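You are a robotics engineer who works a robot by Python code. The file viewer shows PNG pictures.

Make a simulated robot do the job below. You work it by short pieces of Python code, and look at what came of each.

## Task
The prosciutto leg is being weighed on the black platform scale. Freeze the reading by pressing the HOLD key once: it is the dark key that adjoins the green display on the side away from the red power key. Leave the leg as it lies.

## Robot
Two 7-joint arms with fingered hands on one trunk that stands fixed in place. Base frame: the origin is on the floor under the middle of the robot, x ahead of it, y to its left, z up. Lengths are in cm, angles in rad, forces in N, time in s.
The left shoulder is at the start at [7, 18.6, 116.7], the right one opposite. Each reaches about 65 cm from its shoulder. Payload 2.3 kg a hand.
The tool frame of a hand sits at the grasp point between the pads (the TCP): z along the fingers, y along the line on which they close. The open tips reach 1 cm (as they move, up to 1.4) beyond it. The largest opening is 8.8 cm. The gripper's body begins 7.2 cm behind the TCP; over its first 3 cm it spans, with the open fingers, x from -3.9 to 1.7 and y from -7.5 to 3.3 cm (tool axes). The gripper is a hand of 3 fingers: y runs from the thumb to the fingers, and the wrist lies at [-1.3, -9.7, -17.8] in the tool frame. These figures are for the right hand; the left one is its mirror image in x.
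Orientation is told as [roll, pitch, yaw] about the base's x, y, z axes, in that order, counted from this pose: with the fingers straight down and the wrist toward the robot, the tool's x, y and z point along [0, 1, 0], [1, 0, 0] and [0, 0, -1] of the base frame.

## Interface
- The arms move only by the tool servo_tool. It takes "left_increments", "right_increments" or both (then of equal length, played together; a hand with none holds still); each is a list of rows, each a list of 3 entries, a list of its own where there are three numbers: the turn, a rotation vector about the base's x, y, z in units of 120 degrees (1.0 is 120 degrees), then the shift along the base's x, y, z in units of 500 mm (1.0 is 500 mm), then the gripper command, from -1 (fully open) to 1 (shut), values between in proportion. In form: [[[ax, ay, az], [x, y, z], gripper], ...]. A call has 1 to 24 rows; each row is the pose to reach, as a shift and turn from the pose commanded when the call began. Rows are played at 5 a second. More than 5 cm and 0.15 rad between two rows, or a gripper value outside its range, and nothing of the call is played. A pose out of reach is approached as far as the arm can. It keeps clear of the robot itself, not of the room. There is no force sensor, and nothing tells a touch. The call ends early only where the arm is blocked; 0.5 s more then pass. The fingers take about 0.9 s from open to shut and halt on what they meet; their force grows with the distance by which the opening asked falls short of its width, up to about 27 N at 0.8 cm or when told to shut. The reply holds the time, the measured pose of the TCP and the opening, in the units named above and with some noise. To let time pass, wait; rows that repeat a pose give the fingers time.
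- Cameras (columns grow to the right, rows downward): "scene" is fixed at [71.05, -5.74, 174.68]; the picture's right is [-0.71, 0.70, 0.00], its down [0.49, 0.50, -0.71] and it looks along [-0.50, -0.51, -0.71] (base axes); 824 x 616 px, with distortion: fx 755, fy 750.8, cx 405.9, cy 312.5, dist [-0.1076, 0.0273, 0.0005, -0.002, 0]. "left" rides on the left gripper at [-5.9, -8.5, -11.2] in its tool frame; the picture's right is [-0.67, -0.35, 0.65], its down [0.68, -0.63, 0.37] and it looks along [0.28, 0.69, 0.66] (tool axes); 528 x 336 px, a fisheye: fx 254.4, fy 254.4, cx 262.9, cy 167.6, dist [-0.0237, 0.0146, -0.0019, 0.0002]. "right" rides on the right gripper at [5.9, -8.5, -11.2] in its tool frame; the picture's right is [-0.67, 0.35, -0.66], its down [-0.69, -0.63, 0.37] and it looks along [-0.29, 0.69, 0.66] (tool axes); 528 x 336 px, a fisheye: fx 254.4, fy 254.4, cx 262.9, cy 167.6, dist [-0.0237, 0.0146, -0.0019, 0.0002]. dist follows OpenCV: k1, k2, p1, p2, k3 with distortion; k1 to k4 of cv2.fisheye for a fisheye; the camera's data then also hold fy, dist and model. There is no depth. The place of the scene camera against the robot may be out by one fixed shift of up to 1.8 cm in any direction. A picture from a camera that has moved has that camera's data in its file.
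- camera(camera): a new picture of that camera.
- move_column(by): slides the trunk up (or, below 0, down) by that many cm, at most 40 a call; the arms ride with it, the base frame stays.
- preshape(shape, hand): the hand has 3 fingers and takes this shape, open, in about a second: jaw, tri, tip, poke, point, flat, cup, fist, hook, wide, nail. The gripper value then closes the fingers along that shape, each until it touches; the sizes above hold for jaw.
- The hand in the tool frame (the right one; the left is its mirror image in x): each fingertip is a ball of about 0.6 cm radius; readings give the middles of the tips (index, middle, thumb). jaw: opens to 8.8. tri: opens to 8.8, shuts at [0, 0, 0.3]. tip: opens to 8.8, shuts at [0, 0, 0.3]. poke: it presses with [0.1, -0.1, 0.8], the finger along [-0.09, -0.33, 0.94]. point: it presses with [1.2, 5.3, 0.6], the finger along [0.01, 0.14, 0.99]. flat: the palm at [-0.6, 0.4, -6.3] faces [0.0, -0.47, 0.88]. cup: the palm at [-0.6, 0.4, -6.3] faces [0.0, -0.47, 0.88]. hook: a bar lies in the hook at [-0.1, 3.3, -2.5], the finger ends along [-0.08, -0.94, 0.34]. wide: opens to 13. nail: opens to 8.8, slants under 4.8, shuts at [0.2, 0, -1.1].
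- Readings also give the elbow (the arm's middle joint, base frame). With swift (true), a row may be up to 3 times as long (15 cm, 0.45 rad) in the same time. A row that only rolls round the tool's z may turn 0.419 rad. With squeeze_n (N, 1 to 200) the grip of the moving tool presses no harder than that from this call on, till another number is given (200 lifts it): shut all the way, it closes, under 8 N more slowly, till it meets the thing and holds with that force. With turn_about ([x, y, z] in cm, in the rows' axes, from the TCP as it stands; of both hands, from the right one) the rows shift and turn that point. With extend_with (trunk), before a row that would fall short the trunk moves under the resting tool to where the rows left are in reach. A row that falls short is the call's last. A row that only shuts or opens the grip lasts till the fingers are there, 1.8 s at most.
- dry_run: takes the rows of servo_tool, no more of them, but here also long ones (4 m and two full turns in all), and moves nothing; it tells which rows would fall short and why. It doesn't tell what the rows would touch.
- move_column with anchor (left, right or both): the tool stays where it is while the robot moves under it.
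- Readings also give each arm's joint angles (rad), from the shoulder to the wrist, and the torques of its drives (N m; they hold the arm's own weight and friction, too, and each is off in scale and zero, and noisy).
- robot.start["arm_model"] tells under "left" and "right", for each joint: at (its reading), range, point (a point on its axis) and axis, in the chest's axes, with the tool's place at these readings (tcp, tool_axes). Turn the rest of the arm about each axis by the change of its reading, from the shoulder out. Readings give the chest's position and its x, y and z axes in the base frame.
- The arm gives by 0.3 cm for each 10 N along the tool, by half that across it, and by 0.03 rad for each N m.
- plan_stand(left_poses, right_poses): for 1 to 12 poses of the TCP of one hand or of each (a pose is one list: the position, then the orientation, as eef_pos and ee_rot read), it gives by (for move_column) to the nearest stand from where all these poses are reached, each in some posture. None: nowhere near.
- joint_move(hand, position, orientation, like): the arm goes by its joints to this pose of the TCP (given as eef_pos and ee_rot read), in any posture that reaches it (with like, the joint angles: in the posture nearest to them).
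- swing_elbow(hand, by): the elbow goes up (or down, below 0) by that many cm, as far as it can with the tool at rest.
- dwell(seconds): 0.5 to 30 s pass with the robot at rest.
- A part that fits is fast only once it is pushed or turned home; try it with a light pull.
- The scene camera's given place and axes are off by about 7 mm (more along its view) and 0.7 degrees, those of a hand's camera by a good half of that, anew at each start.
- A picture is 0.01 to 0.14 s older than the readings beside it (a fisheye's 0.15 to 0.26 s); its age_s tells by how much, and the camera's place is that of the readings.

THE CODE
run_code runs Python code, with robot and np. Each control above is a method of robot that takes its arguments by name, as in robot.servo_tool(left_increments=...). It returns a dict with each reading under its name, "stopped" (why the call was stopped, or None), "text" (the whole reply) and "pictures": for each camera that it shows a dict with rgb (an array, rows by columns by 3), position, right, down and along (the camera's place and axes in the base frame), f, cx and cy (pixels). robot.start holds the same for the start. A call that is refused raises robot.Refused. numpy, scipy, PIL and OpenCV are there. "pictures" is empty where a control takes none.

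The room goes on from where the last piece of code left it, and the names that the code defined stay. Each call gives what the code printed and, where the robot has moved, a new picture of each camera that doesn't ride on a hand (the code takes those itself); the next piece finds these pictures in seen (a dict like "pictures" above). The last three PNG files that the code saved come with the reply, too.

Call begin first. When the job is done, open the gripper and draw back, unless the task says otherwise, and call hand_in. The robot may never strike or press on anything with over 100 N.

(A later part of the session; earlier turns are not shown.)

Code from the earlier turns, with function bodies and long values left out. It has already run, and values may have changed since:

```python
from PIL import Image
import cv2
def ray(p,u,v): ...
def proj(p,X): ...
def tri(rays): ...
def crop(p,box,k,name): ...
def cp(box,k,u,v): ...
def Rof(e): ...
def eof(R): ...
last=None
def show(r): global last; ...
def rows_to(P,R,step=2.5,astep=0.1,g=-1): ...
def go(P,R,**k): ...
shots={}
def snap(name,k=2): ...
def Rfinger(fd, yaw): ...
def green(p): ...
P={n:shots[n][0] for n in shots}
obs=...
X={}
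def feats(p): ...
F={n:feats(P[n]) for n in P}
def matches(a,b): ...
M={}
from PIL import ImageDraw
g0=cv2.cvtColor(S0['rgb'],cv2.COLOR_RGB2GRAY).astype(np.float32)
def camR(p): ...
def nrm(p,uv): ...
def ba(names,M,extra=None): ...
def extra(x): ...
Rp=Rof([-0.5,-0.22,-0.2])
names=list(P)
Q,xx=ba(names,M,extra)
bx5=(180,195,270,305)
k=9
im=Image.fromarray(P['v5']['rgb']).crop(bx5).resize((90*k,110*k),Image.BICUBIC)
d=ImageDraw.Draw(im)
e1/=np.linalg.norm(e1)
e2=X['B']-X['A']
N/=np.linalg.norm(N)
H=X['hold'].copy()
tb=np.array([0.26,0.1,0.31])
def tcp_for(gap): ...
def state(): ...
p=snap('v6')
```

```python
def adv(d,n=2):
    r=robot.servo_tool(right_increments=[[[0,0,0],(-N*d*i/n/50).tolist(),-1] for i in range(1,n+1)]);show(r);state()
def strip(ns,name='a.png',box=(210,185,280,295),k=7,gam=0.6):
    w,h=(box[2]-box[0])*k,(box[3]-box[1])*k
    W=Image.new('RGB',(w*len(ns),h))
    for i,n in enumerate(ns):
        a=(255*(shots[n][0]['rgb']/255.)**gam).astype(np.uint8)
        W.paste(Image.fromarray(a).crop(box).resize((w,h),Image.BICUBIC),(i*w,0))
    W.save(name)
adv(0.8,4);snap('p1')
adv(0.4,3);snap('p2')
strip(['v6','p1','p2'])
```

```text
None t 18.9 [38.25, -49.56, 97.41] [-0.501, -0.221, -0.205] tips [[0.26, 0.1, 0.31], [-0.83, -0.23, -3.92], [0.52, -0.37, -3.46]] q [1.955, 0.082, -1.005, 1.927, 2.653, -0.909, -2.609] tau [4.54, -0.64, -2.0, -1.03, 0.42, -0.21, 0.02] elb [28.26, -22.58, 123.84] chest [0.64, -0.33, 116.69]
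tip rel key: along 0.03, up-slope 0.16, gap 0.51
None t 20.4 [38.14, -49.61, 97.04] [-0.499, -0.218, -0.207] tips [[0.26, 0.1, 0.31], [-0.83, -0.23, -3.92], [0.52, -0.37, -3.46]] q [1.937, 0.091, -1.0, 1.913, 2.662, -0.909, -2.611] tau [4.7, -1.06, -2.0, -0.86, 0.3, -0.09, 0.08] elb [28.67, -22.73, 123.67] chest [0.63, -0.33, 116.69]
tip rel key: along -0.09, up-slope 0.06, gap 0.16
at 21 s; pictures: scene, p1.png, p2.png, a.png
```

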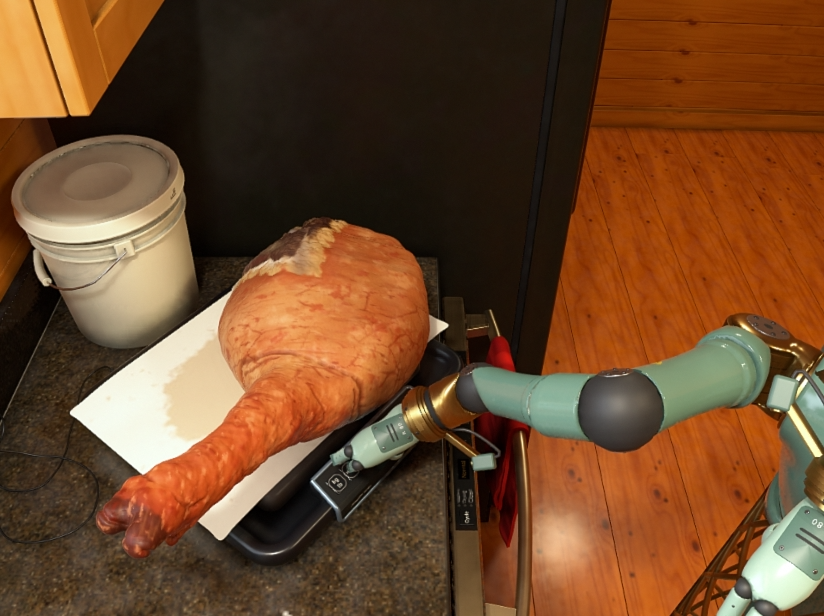

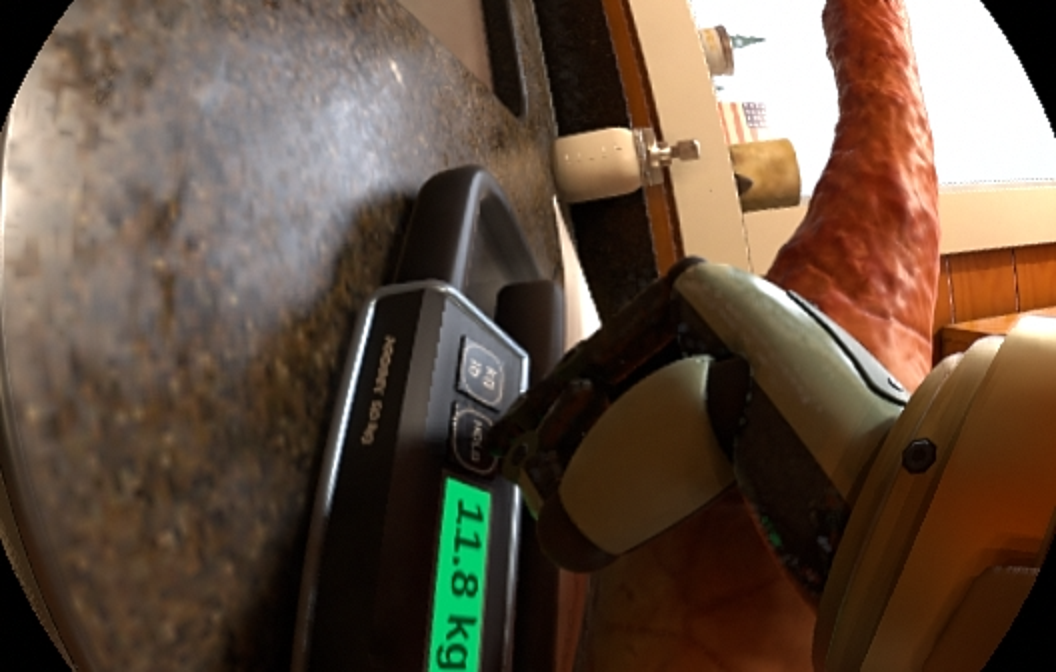

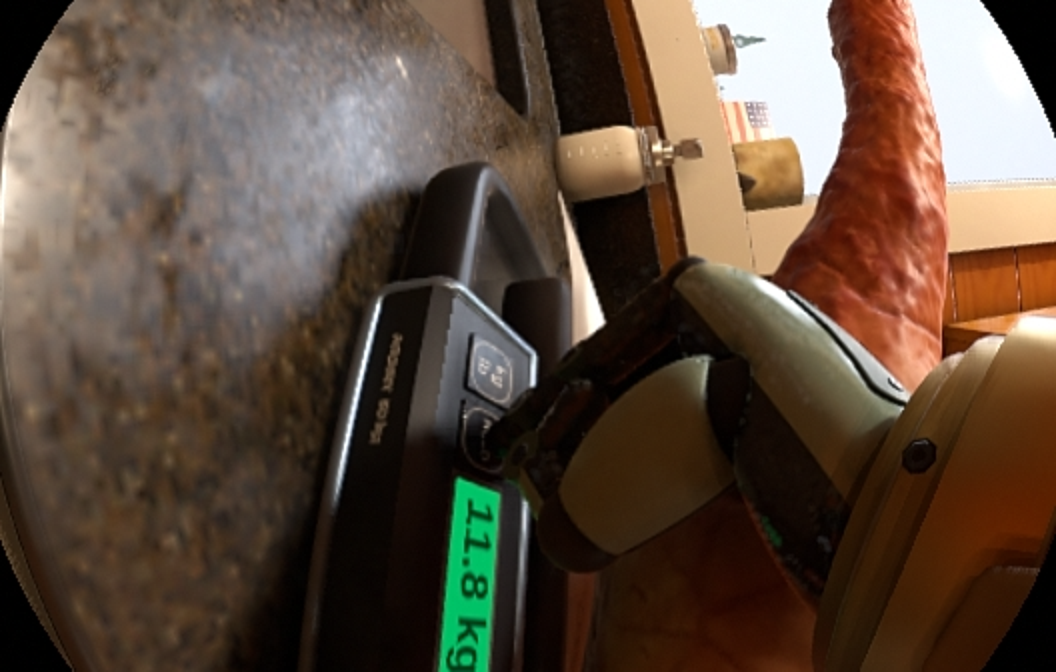

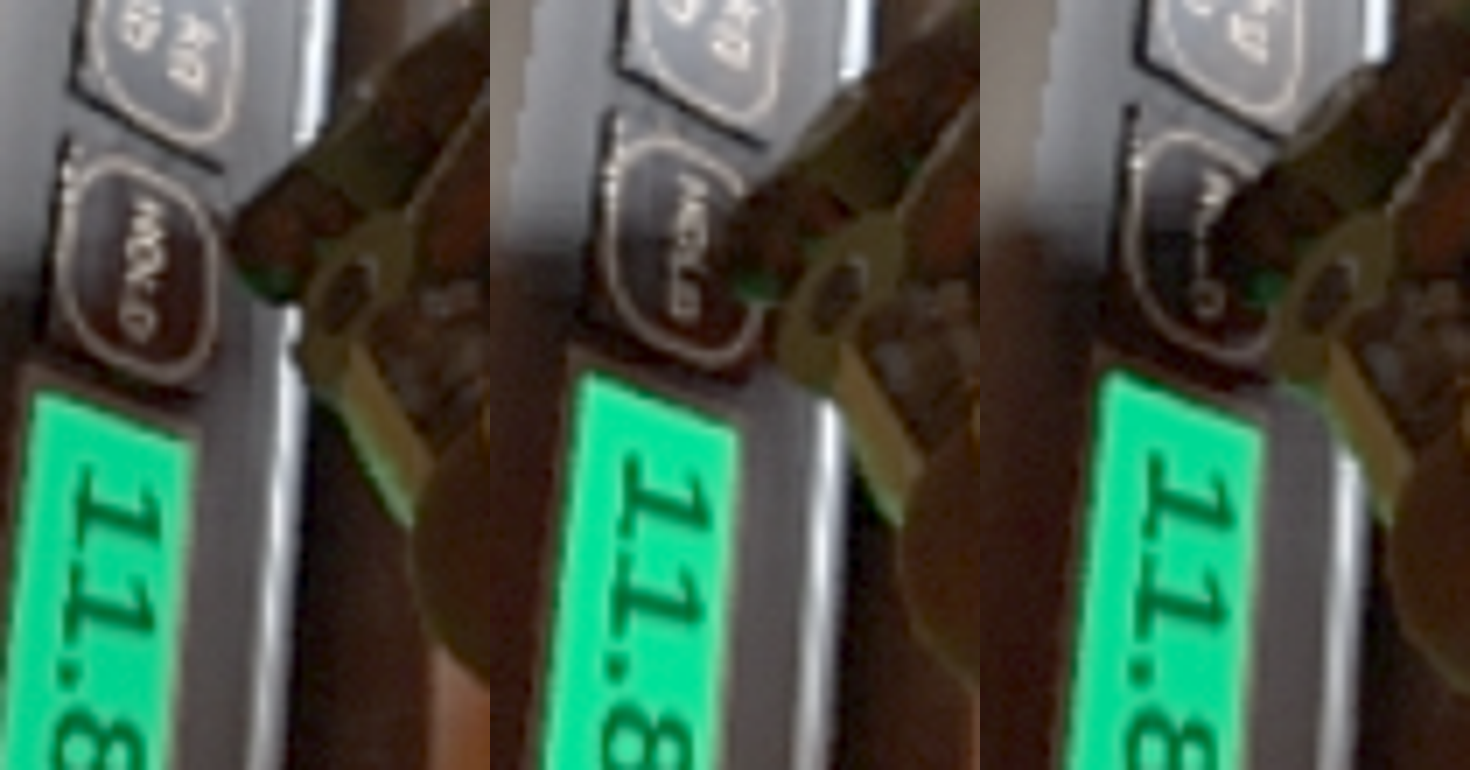

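```python
adv(0.4,3);snap('p3')
strip(['p2','p3'],box=(210,185,280,336),k=6)
```

```text
None t 21.9 [38.14, -49.66, 96.77] [-0.5, -0.221, -0.204] tips [[0.15, 0.05, 0.2], [-0.83, -0.23, -3.92], [0.52, -0.37, -3.46]] q [1.927, 0.103, -0.997, 1.895, 2.665, -0.909, -2.609] tau [3.78, -0.02, -1.55, -0.43, -0.06, 0.29, 0.05] elb [28.62, -22.76, 123.38] chest [0.39, -0.15, 116.76]
tip rel key: along -0.18, up-slope 0.07, gap 0.01
at 22 s; pictures: scene, p3.png, a.png
```

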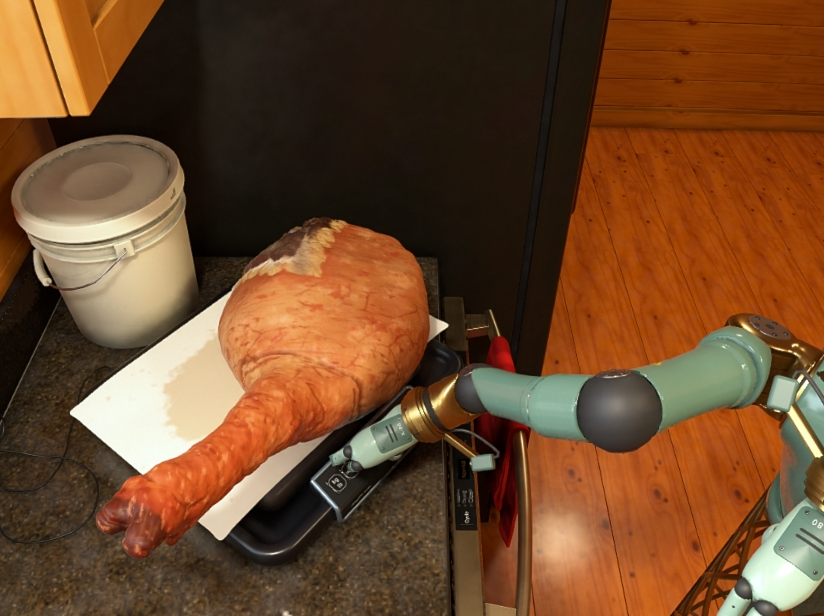

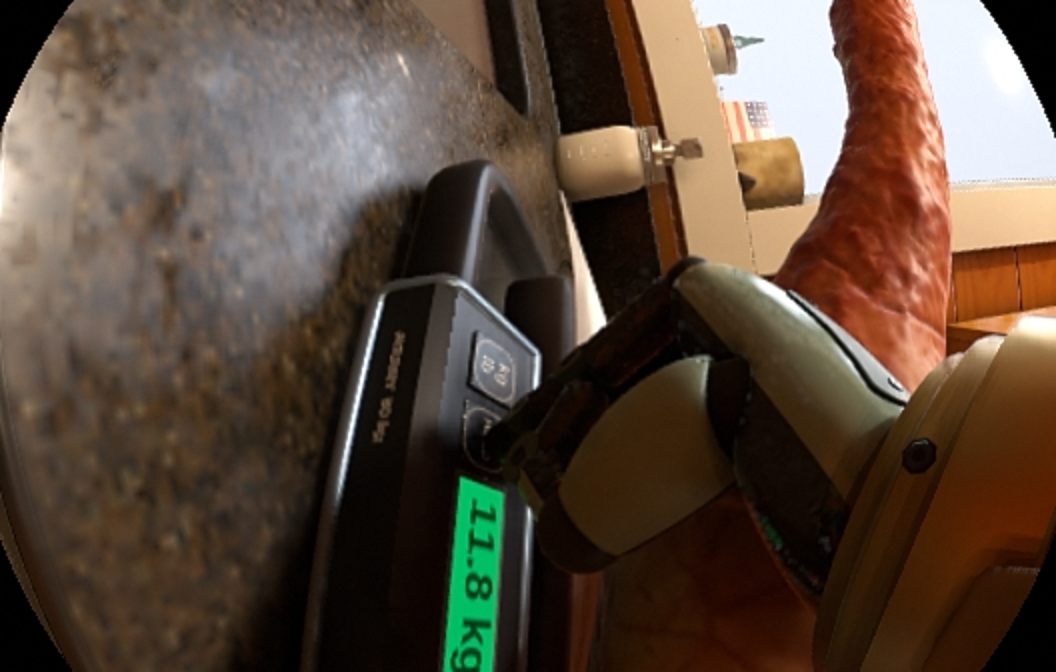

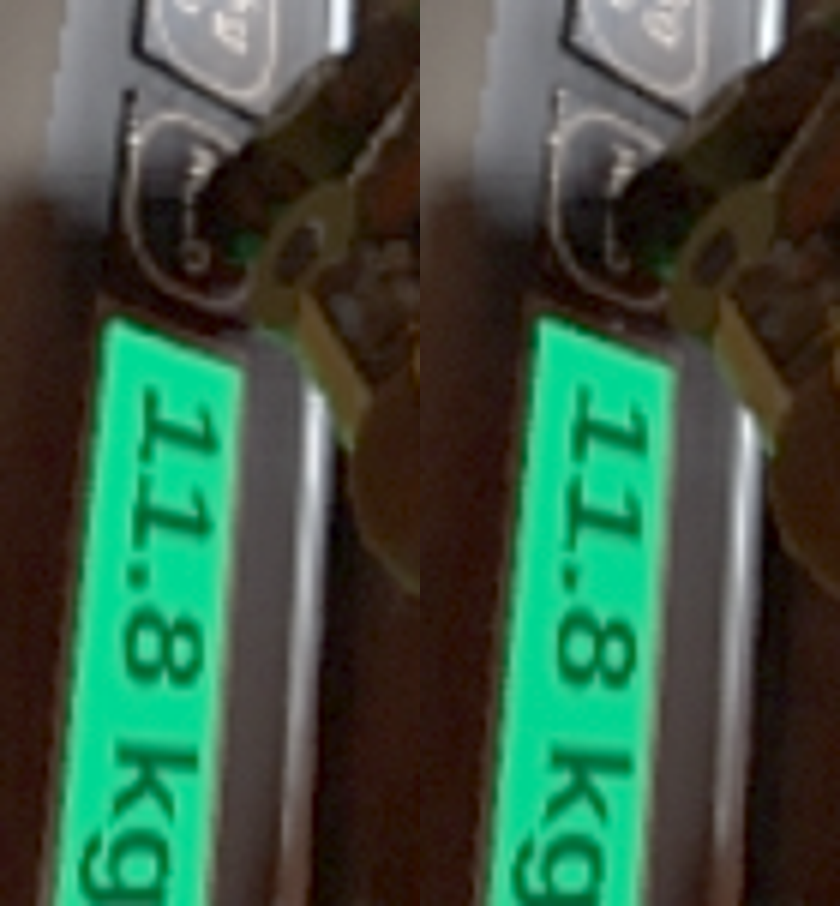

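```python
adv(0.25,2);snap('p4')
strip(['p2','p3','p4'],box=(210,185,280,336),k=6)
```

```text
None t 23.2 [38.15, -49.69, 96.8] [-0.502, -0.225, -0.202] tips [[0.24, -0.11, 0.2], [-0.83, -0.23, -3.92], [0.52, -0.37, -3.46]] q [1.92, 0.108, -0.997, 1.887, 2.669, -0.911, -2.609] tau [2.63, 0.43, -0.89, 0.45, -0.38, 0.44, 0.03] elb [28.51, -22.75, 123.5] chest [0.29, -0.02, 116.76]
tip rel key: along -0.29, up-slope -0.04, gap -0.00
at 24 s; pictures: scene, p4.png, a.png
```

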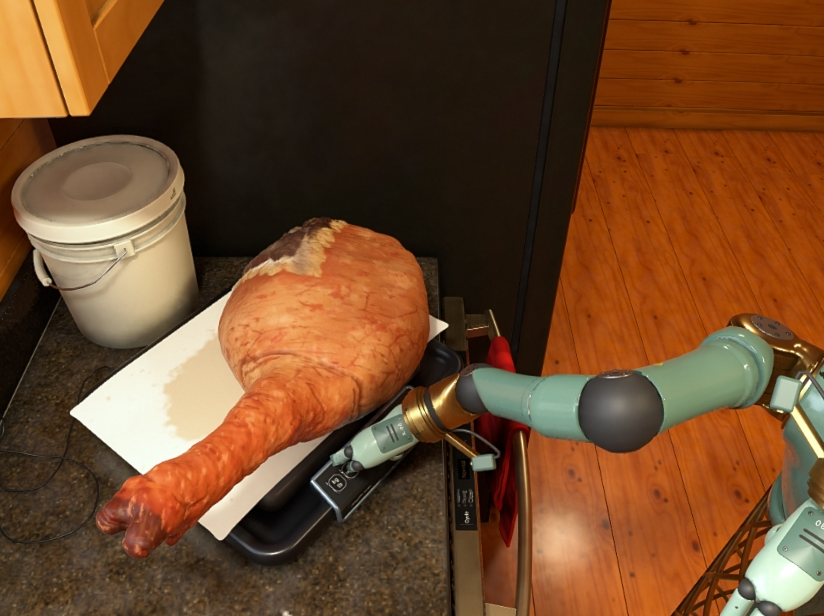

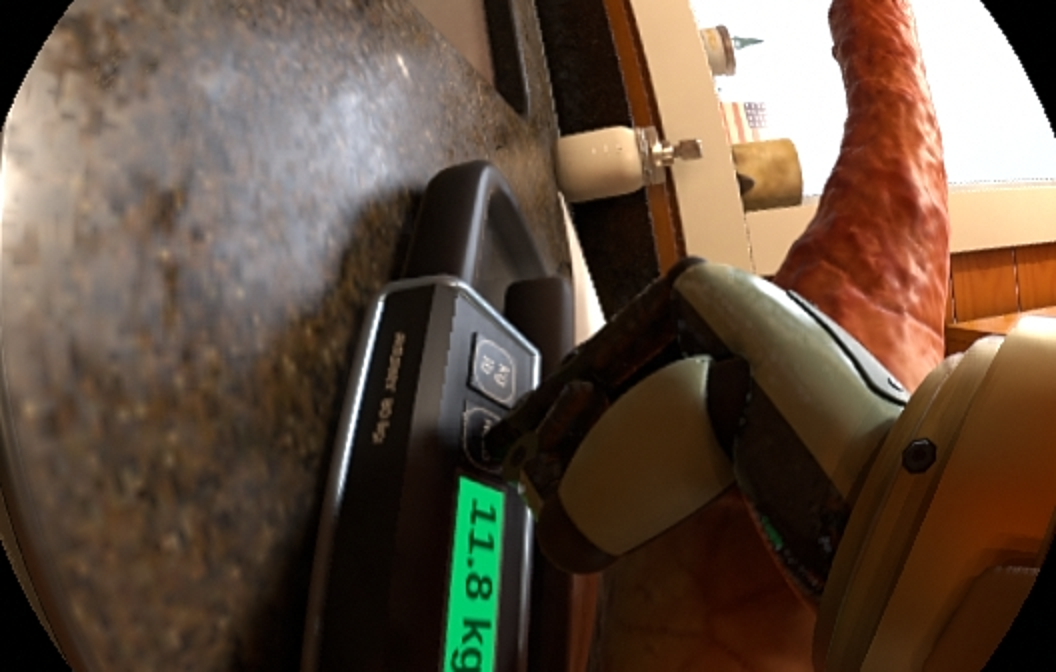

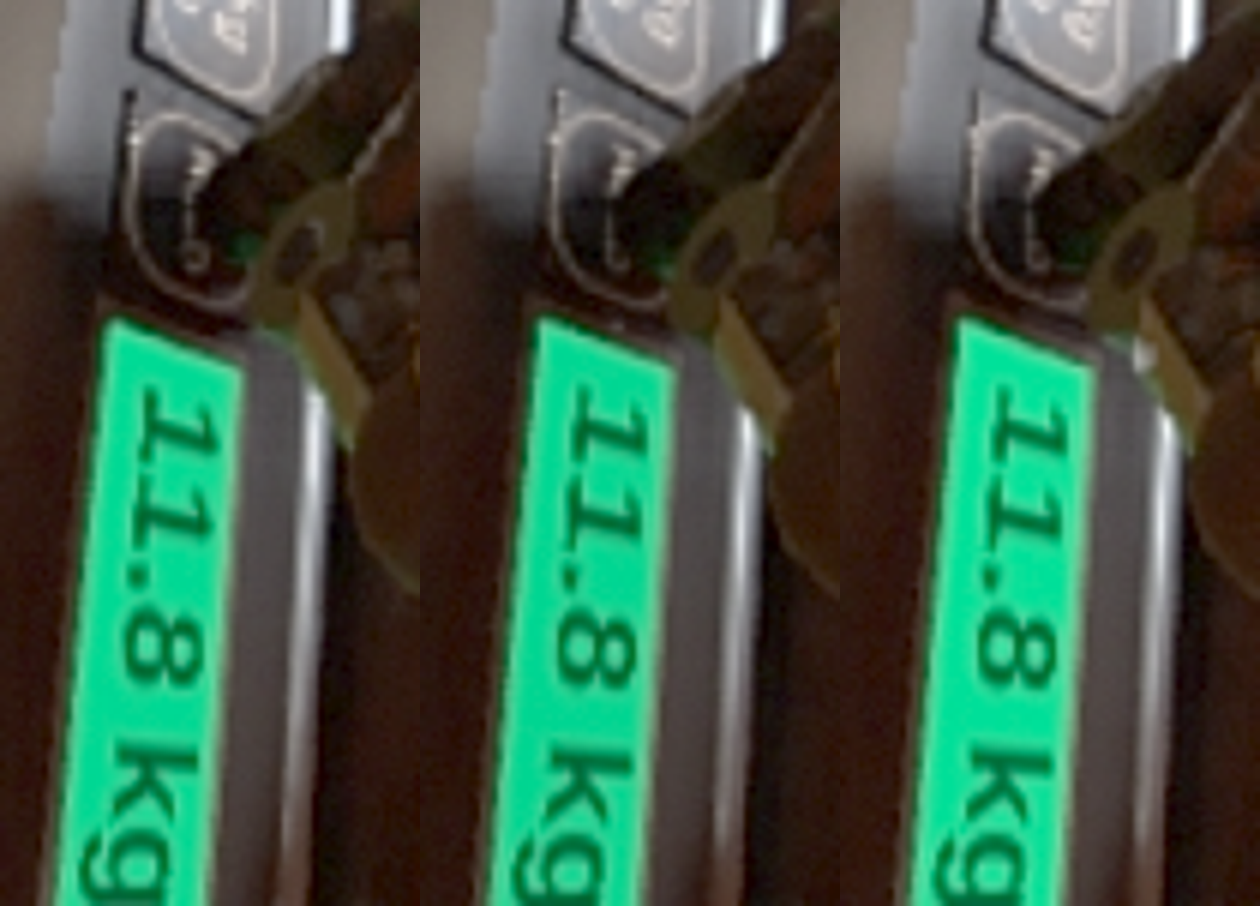

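```python
adv(0.15,1)
r=robot.camera(camera='right');shots['p5']=(r['pictures']['right'],r)
adv(-3.0,4);snap('p6')
strip(['p4','p5','p6'],box=(195,185,280,336),k=6)
```

```text
None t 24.3 [38.08, -49.65, 96.82] [-0.503, -0.225, -0.202] tips [[0.15, 0.16, 0.14], [-0.83, -0.23, -3.92], [0.52, -0.37, -3.46]] q [1.915, 0.108, -0.993, 1.881, 2.674, -0.909, -2.609] tau [1.53, 0.29, 0.14, 0.24, -0.55, 0.67, 0.07] elb [28.45, -23.01, 123.26] chest [0.14, 0.17, 116.73]
tip rel key: along -0.14, up-slope 0.10, gap 0.13
None t 25.6 [38.06, -48.9, 98.93] [-0.5, -0.219, -0.207] tips [[0.2, -0.03, 0.31], [-0.83, -0.23, -3.92], [0.52, -0.37, -3.46]] q [2.025, 0.052, -1.018, 1.97, 2.604, -0.887, -2.606] tau [4.71, -1.13, -2.22, -1.03, 0.37, -0.2, 0.04] elb [27.89, -21.86, 125.63] chest [0.5, -0.37, 116.72]
tip rel key: along -0.21, up-slope 0.11, gap 2.17
at 26 s; pictures: scene, p6.png, a.png
```

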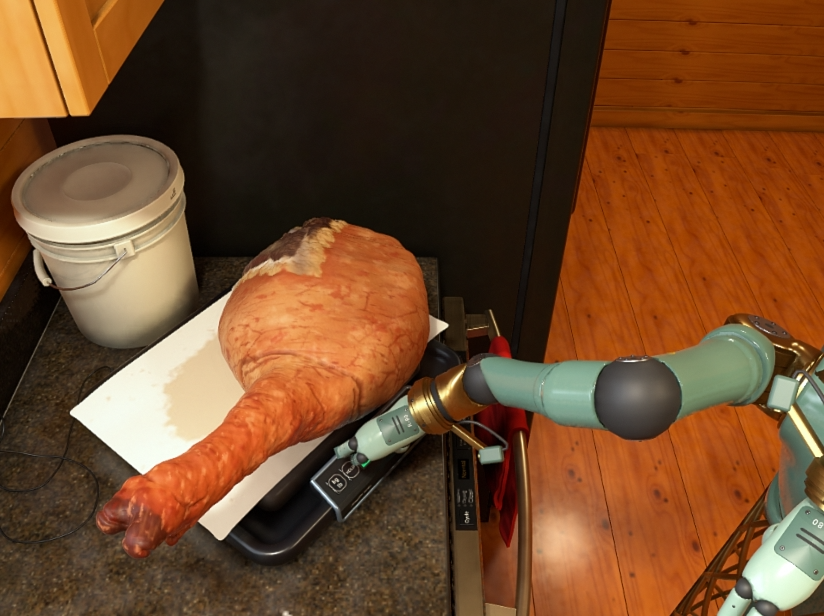

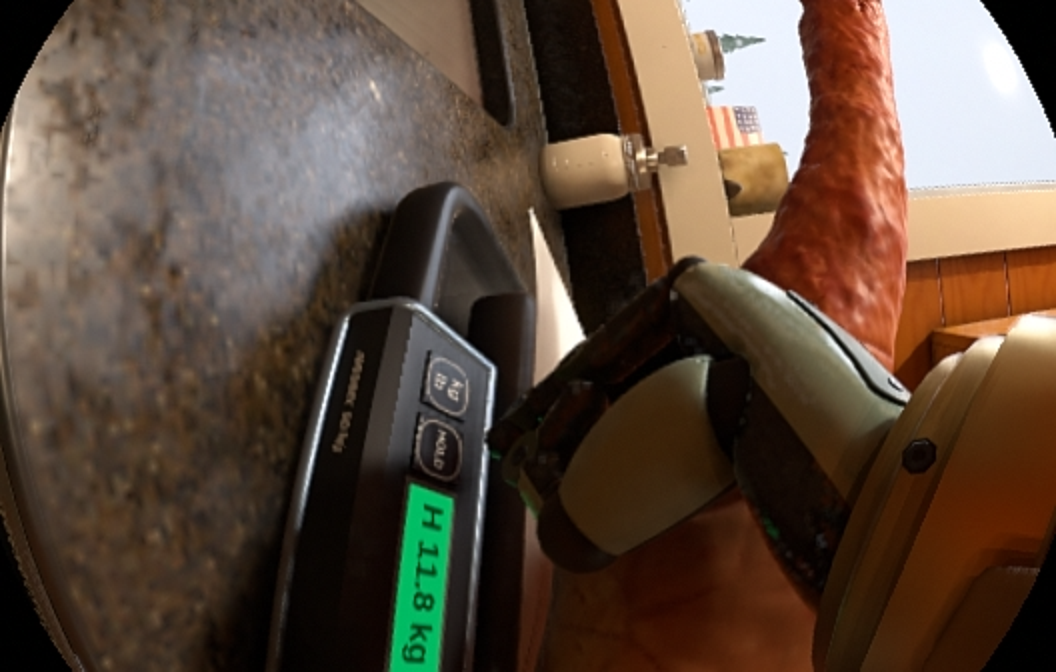

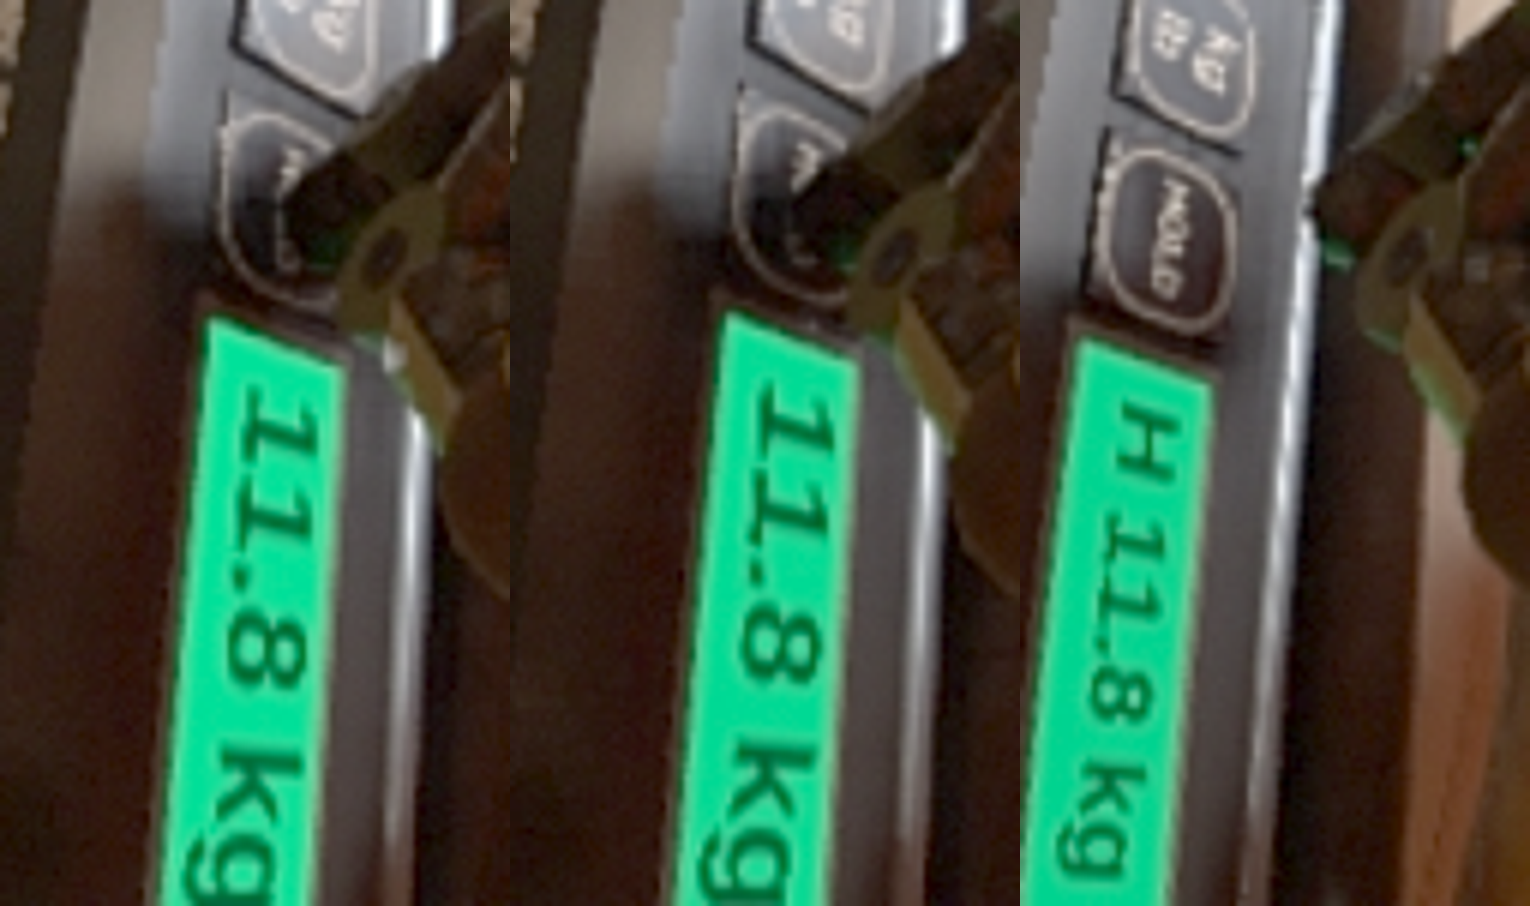

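```python
go([36,-41,105],Rp)
go([29,-36,115],Rof([0,0,-0.2]))
show(robot.preshape(shape='jaw',hand='right'))
show(robot.dwell(seconds=5))
print(last['right_gripper_width'])
sc=robot.camera(camera='scene')['pictures']['scene']
crop(sc,(290,370,470,540),5,'a.png')
g1=cv2.cvtColor(sc['rgb'],cv2.COLOR_RGB2GRAY).astype(np.float32)
for nm,(x0,y0) in {'hoof':(85,450),'body':(260,220),'bucket':(40,160),'scale':(250,450)}.items():
    print(nm,cv2.phaseCorrelate(g0[y0:y0+128,x0:x0+128].copy(),g1[y0:y0+128,x0:x0+128].copy()))
```

```text
None t 28.8 [35.93, -40.95, 105.08] [-0.497, -0.225, -0.197] tips [[0.2, -0.03, 0.31], [-0.83, -0.23, -3.92], [0.52, -0.37, -3.46]] q [1.107, -0.319, -2.11, 2.351, 2.552, -1.623, -1.501] tau [4.94, 0.85, -2.02, 0.44, 0.46, 0.19, 0.04] elb [27.38, -13.49, 107.69] chest [0.53, -0.16, 116.56]
None t 30.6 [29.08, -36.09, 115.01] [-0.001, 0.0, -0.191] tips [[0.2, -0.03, 0.31], [-0.83, -0.23, -3.92], [0.52, -0.37, -3.46]] q [1.909, -0.133, -2.115, 2.1, 1.635, -2.037, -1.705] tau [3.69, -1.04, -2.27, -0.68, 0.33, -0.1, -0.01] elb [28.24, -17.47, 125.62] chest [0.46, -0.24, 116.91]
None t 31.6 [29.08, -36.08, 115.01] [-0.001, 0.0, -0.191] tips [[0.44, 4.42, 0.35], [-0.9, 4.43, 0.45], [0.04, -4.75, 0.25]] q [1.909, -0.133, -2.115, 2.101, 1.637, -2.037, -1.707] tau [4.37, -0.71, -2.2, -0.78, 0.28, -0.1, -0.01] elb [28.24, -17.47, 125.62] chest [0.47, -0.23, 116.91]
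None t 36.7 [29.06, -36.08, 115.02] [-0.001, 0.0, -0.191] tips [[0.44, 4.79, 0.31], [-0.95, 5.04, 0.38], [0.07, -4.95, 0.14]] q [1.909, -0.133, -2.115, 2.101, 1.637, -2.037, -1.707] tau [4.06, -0.58, -2.14, -0.92, 0.31, -0.09, 0.03] elb [28.24, -17.47, 125.62] chest [0.46, -0.23, 116.91]
8.19
hoof ((0.005363736650920714, -0.024286679198951333), 1.0106690092361532)
body ((0.021747243250153758, -0.018283128338111965), 0.9966907248599455)
bucket ((0.004719060309881229, 0.005669744709457802), 0.9955392607371323)
scale ((0.019943730803333892, -0.038305912499822625), 0.986855496536009)
at 37 s; pictures: scene, a.png
```

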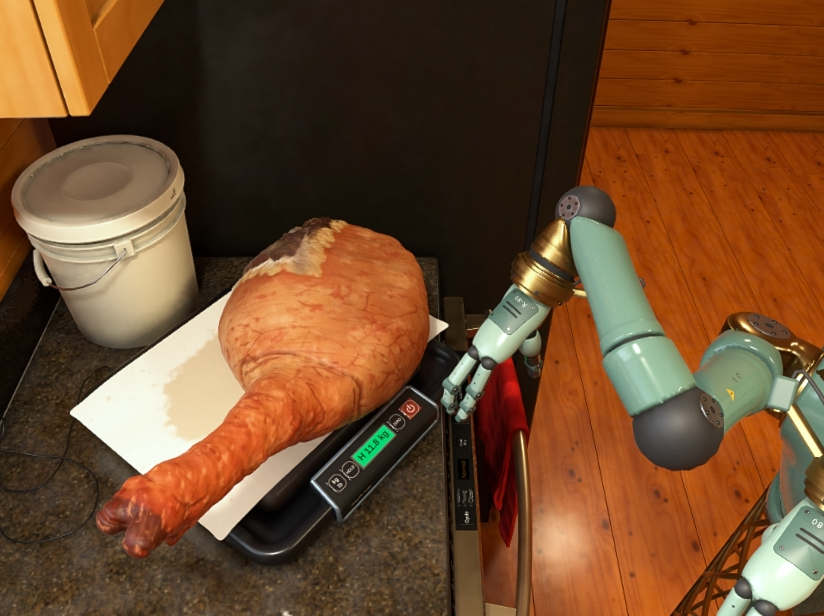

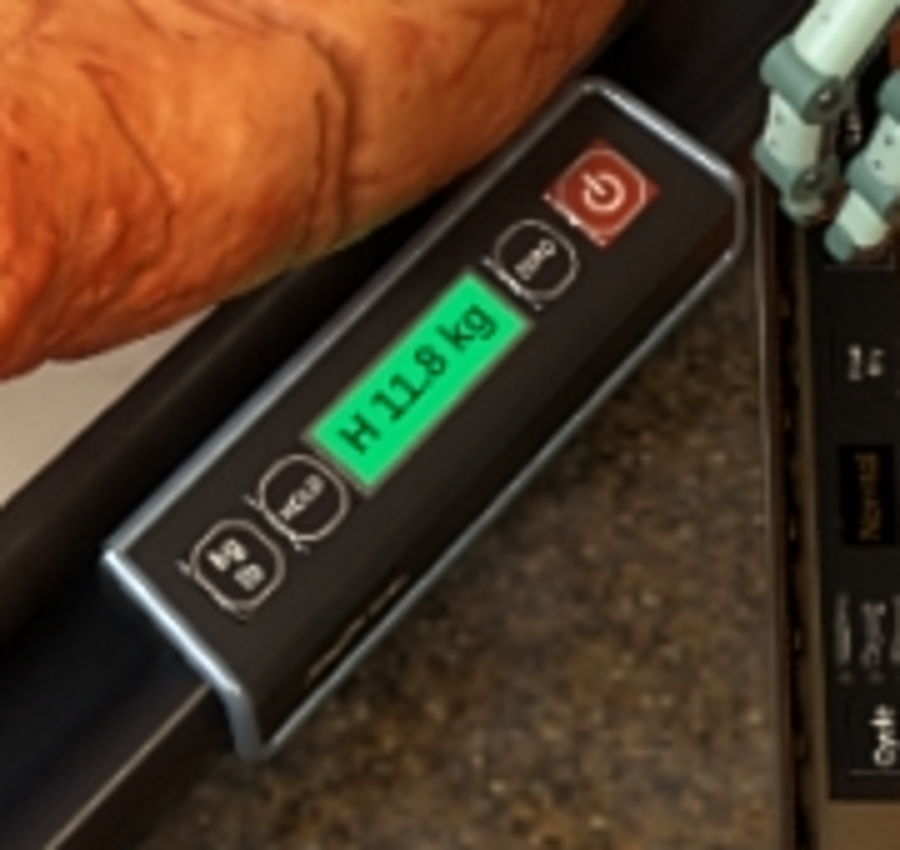

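Request:
hand_in()

```text
Handed in.
```

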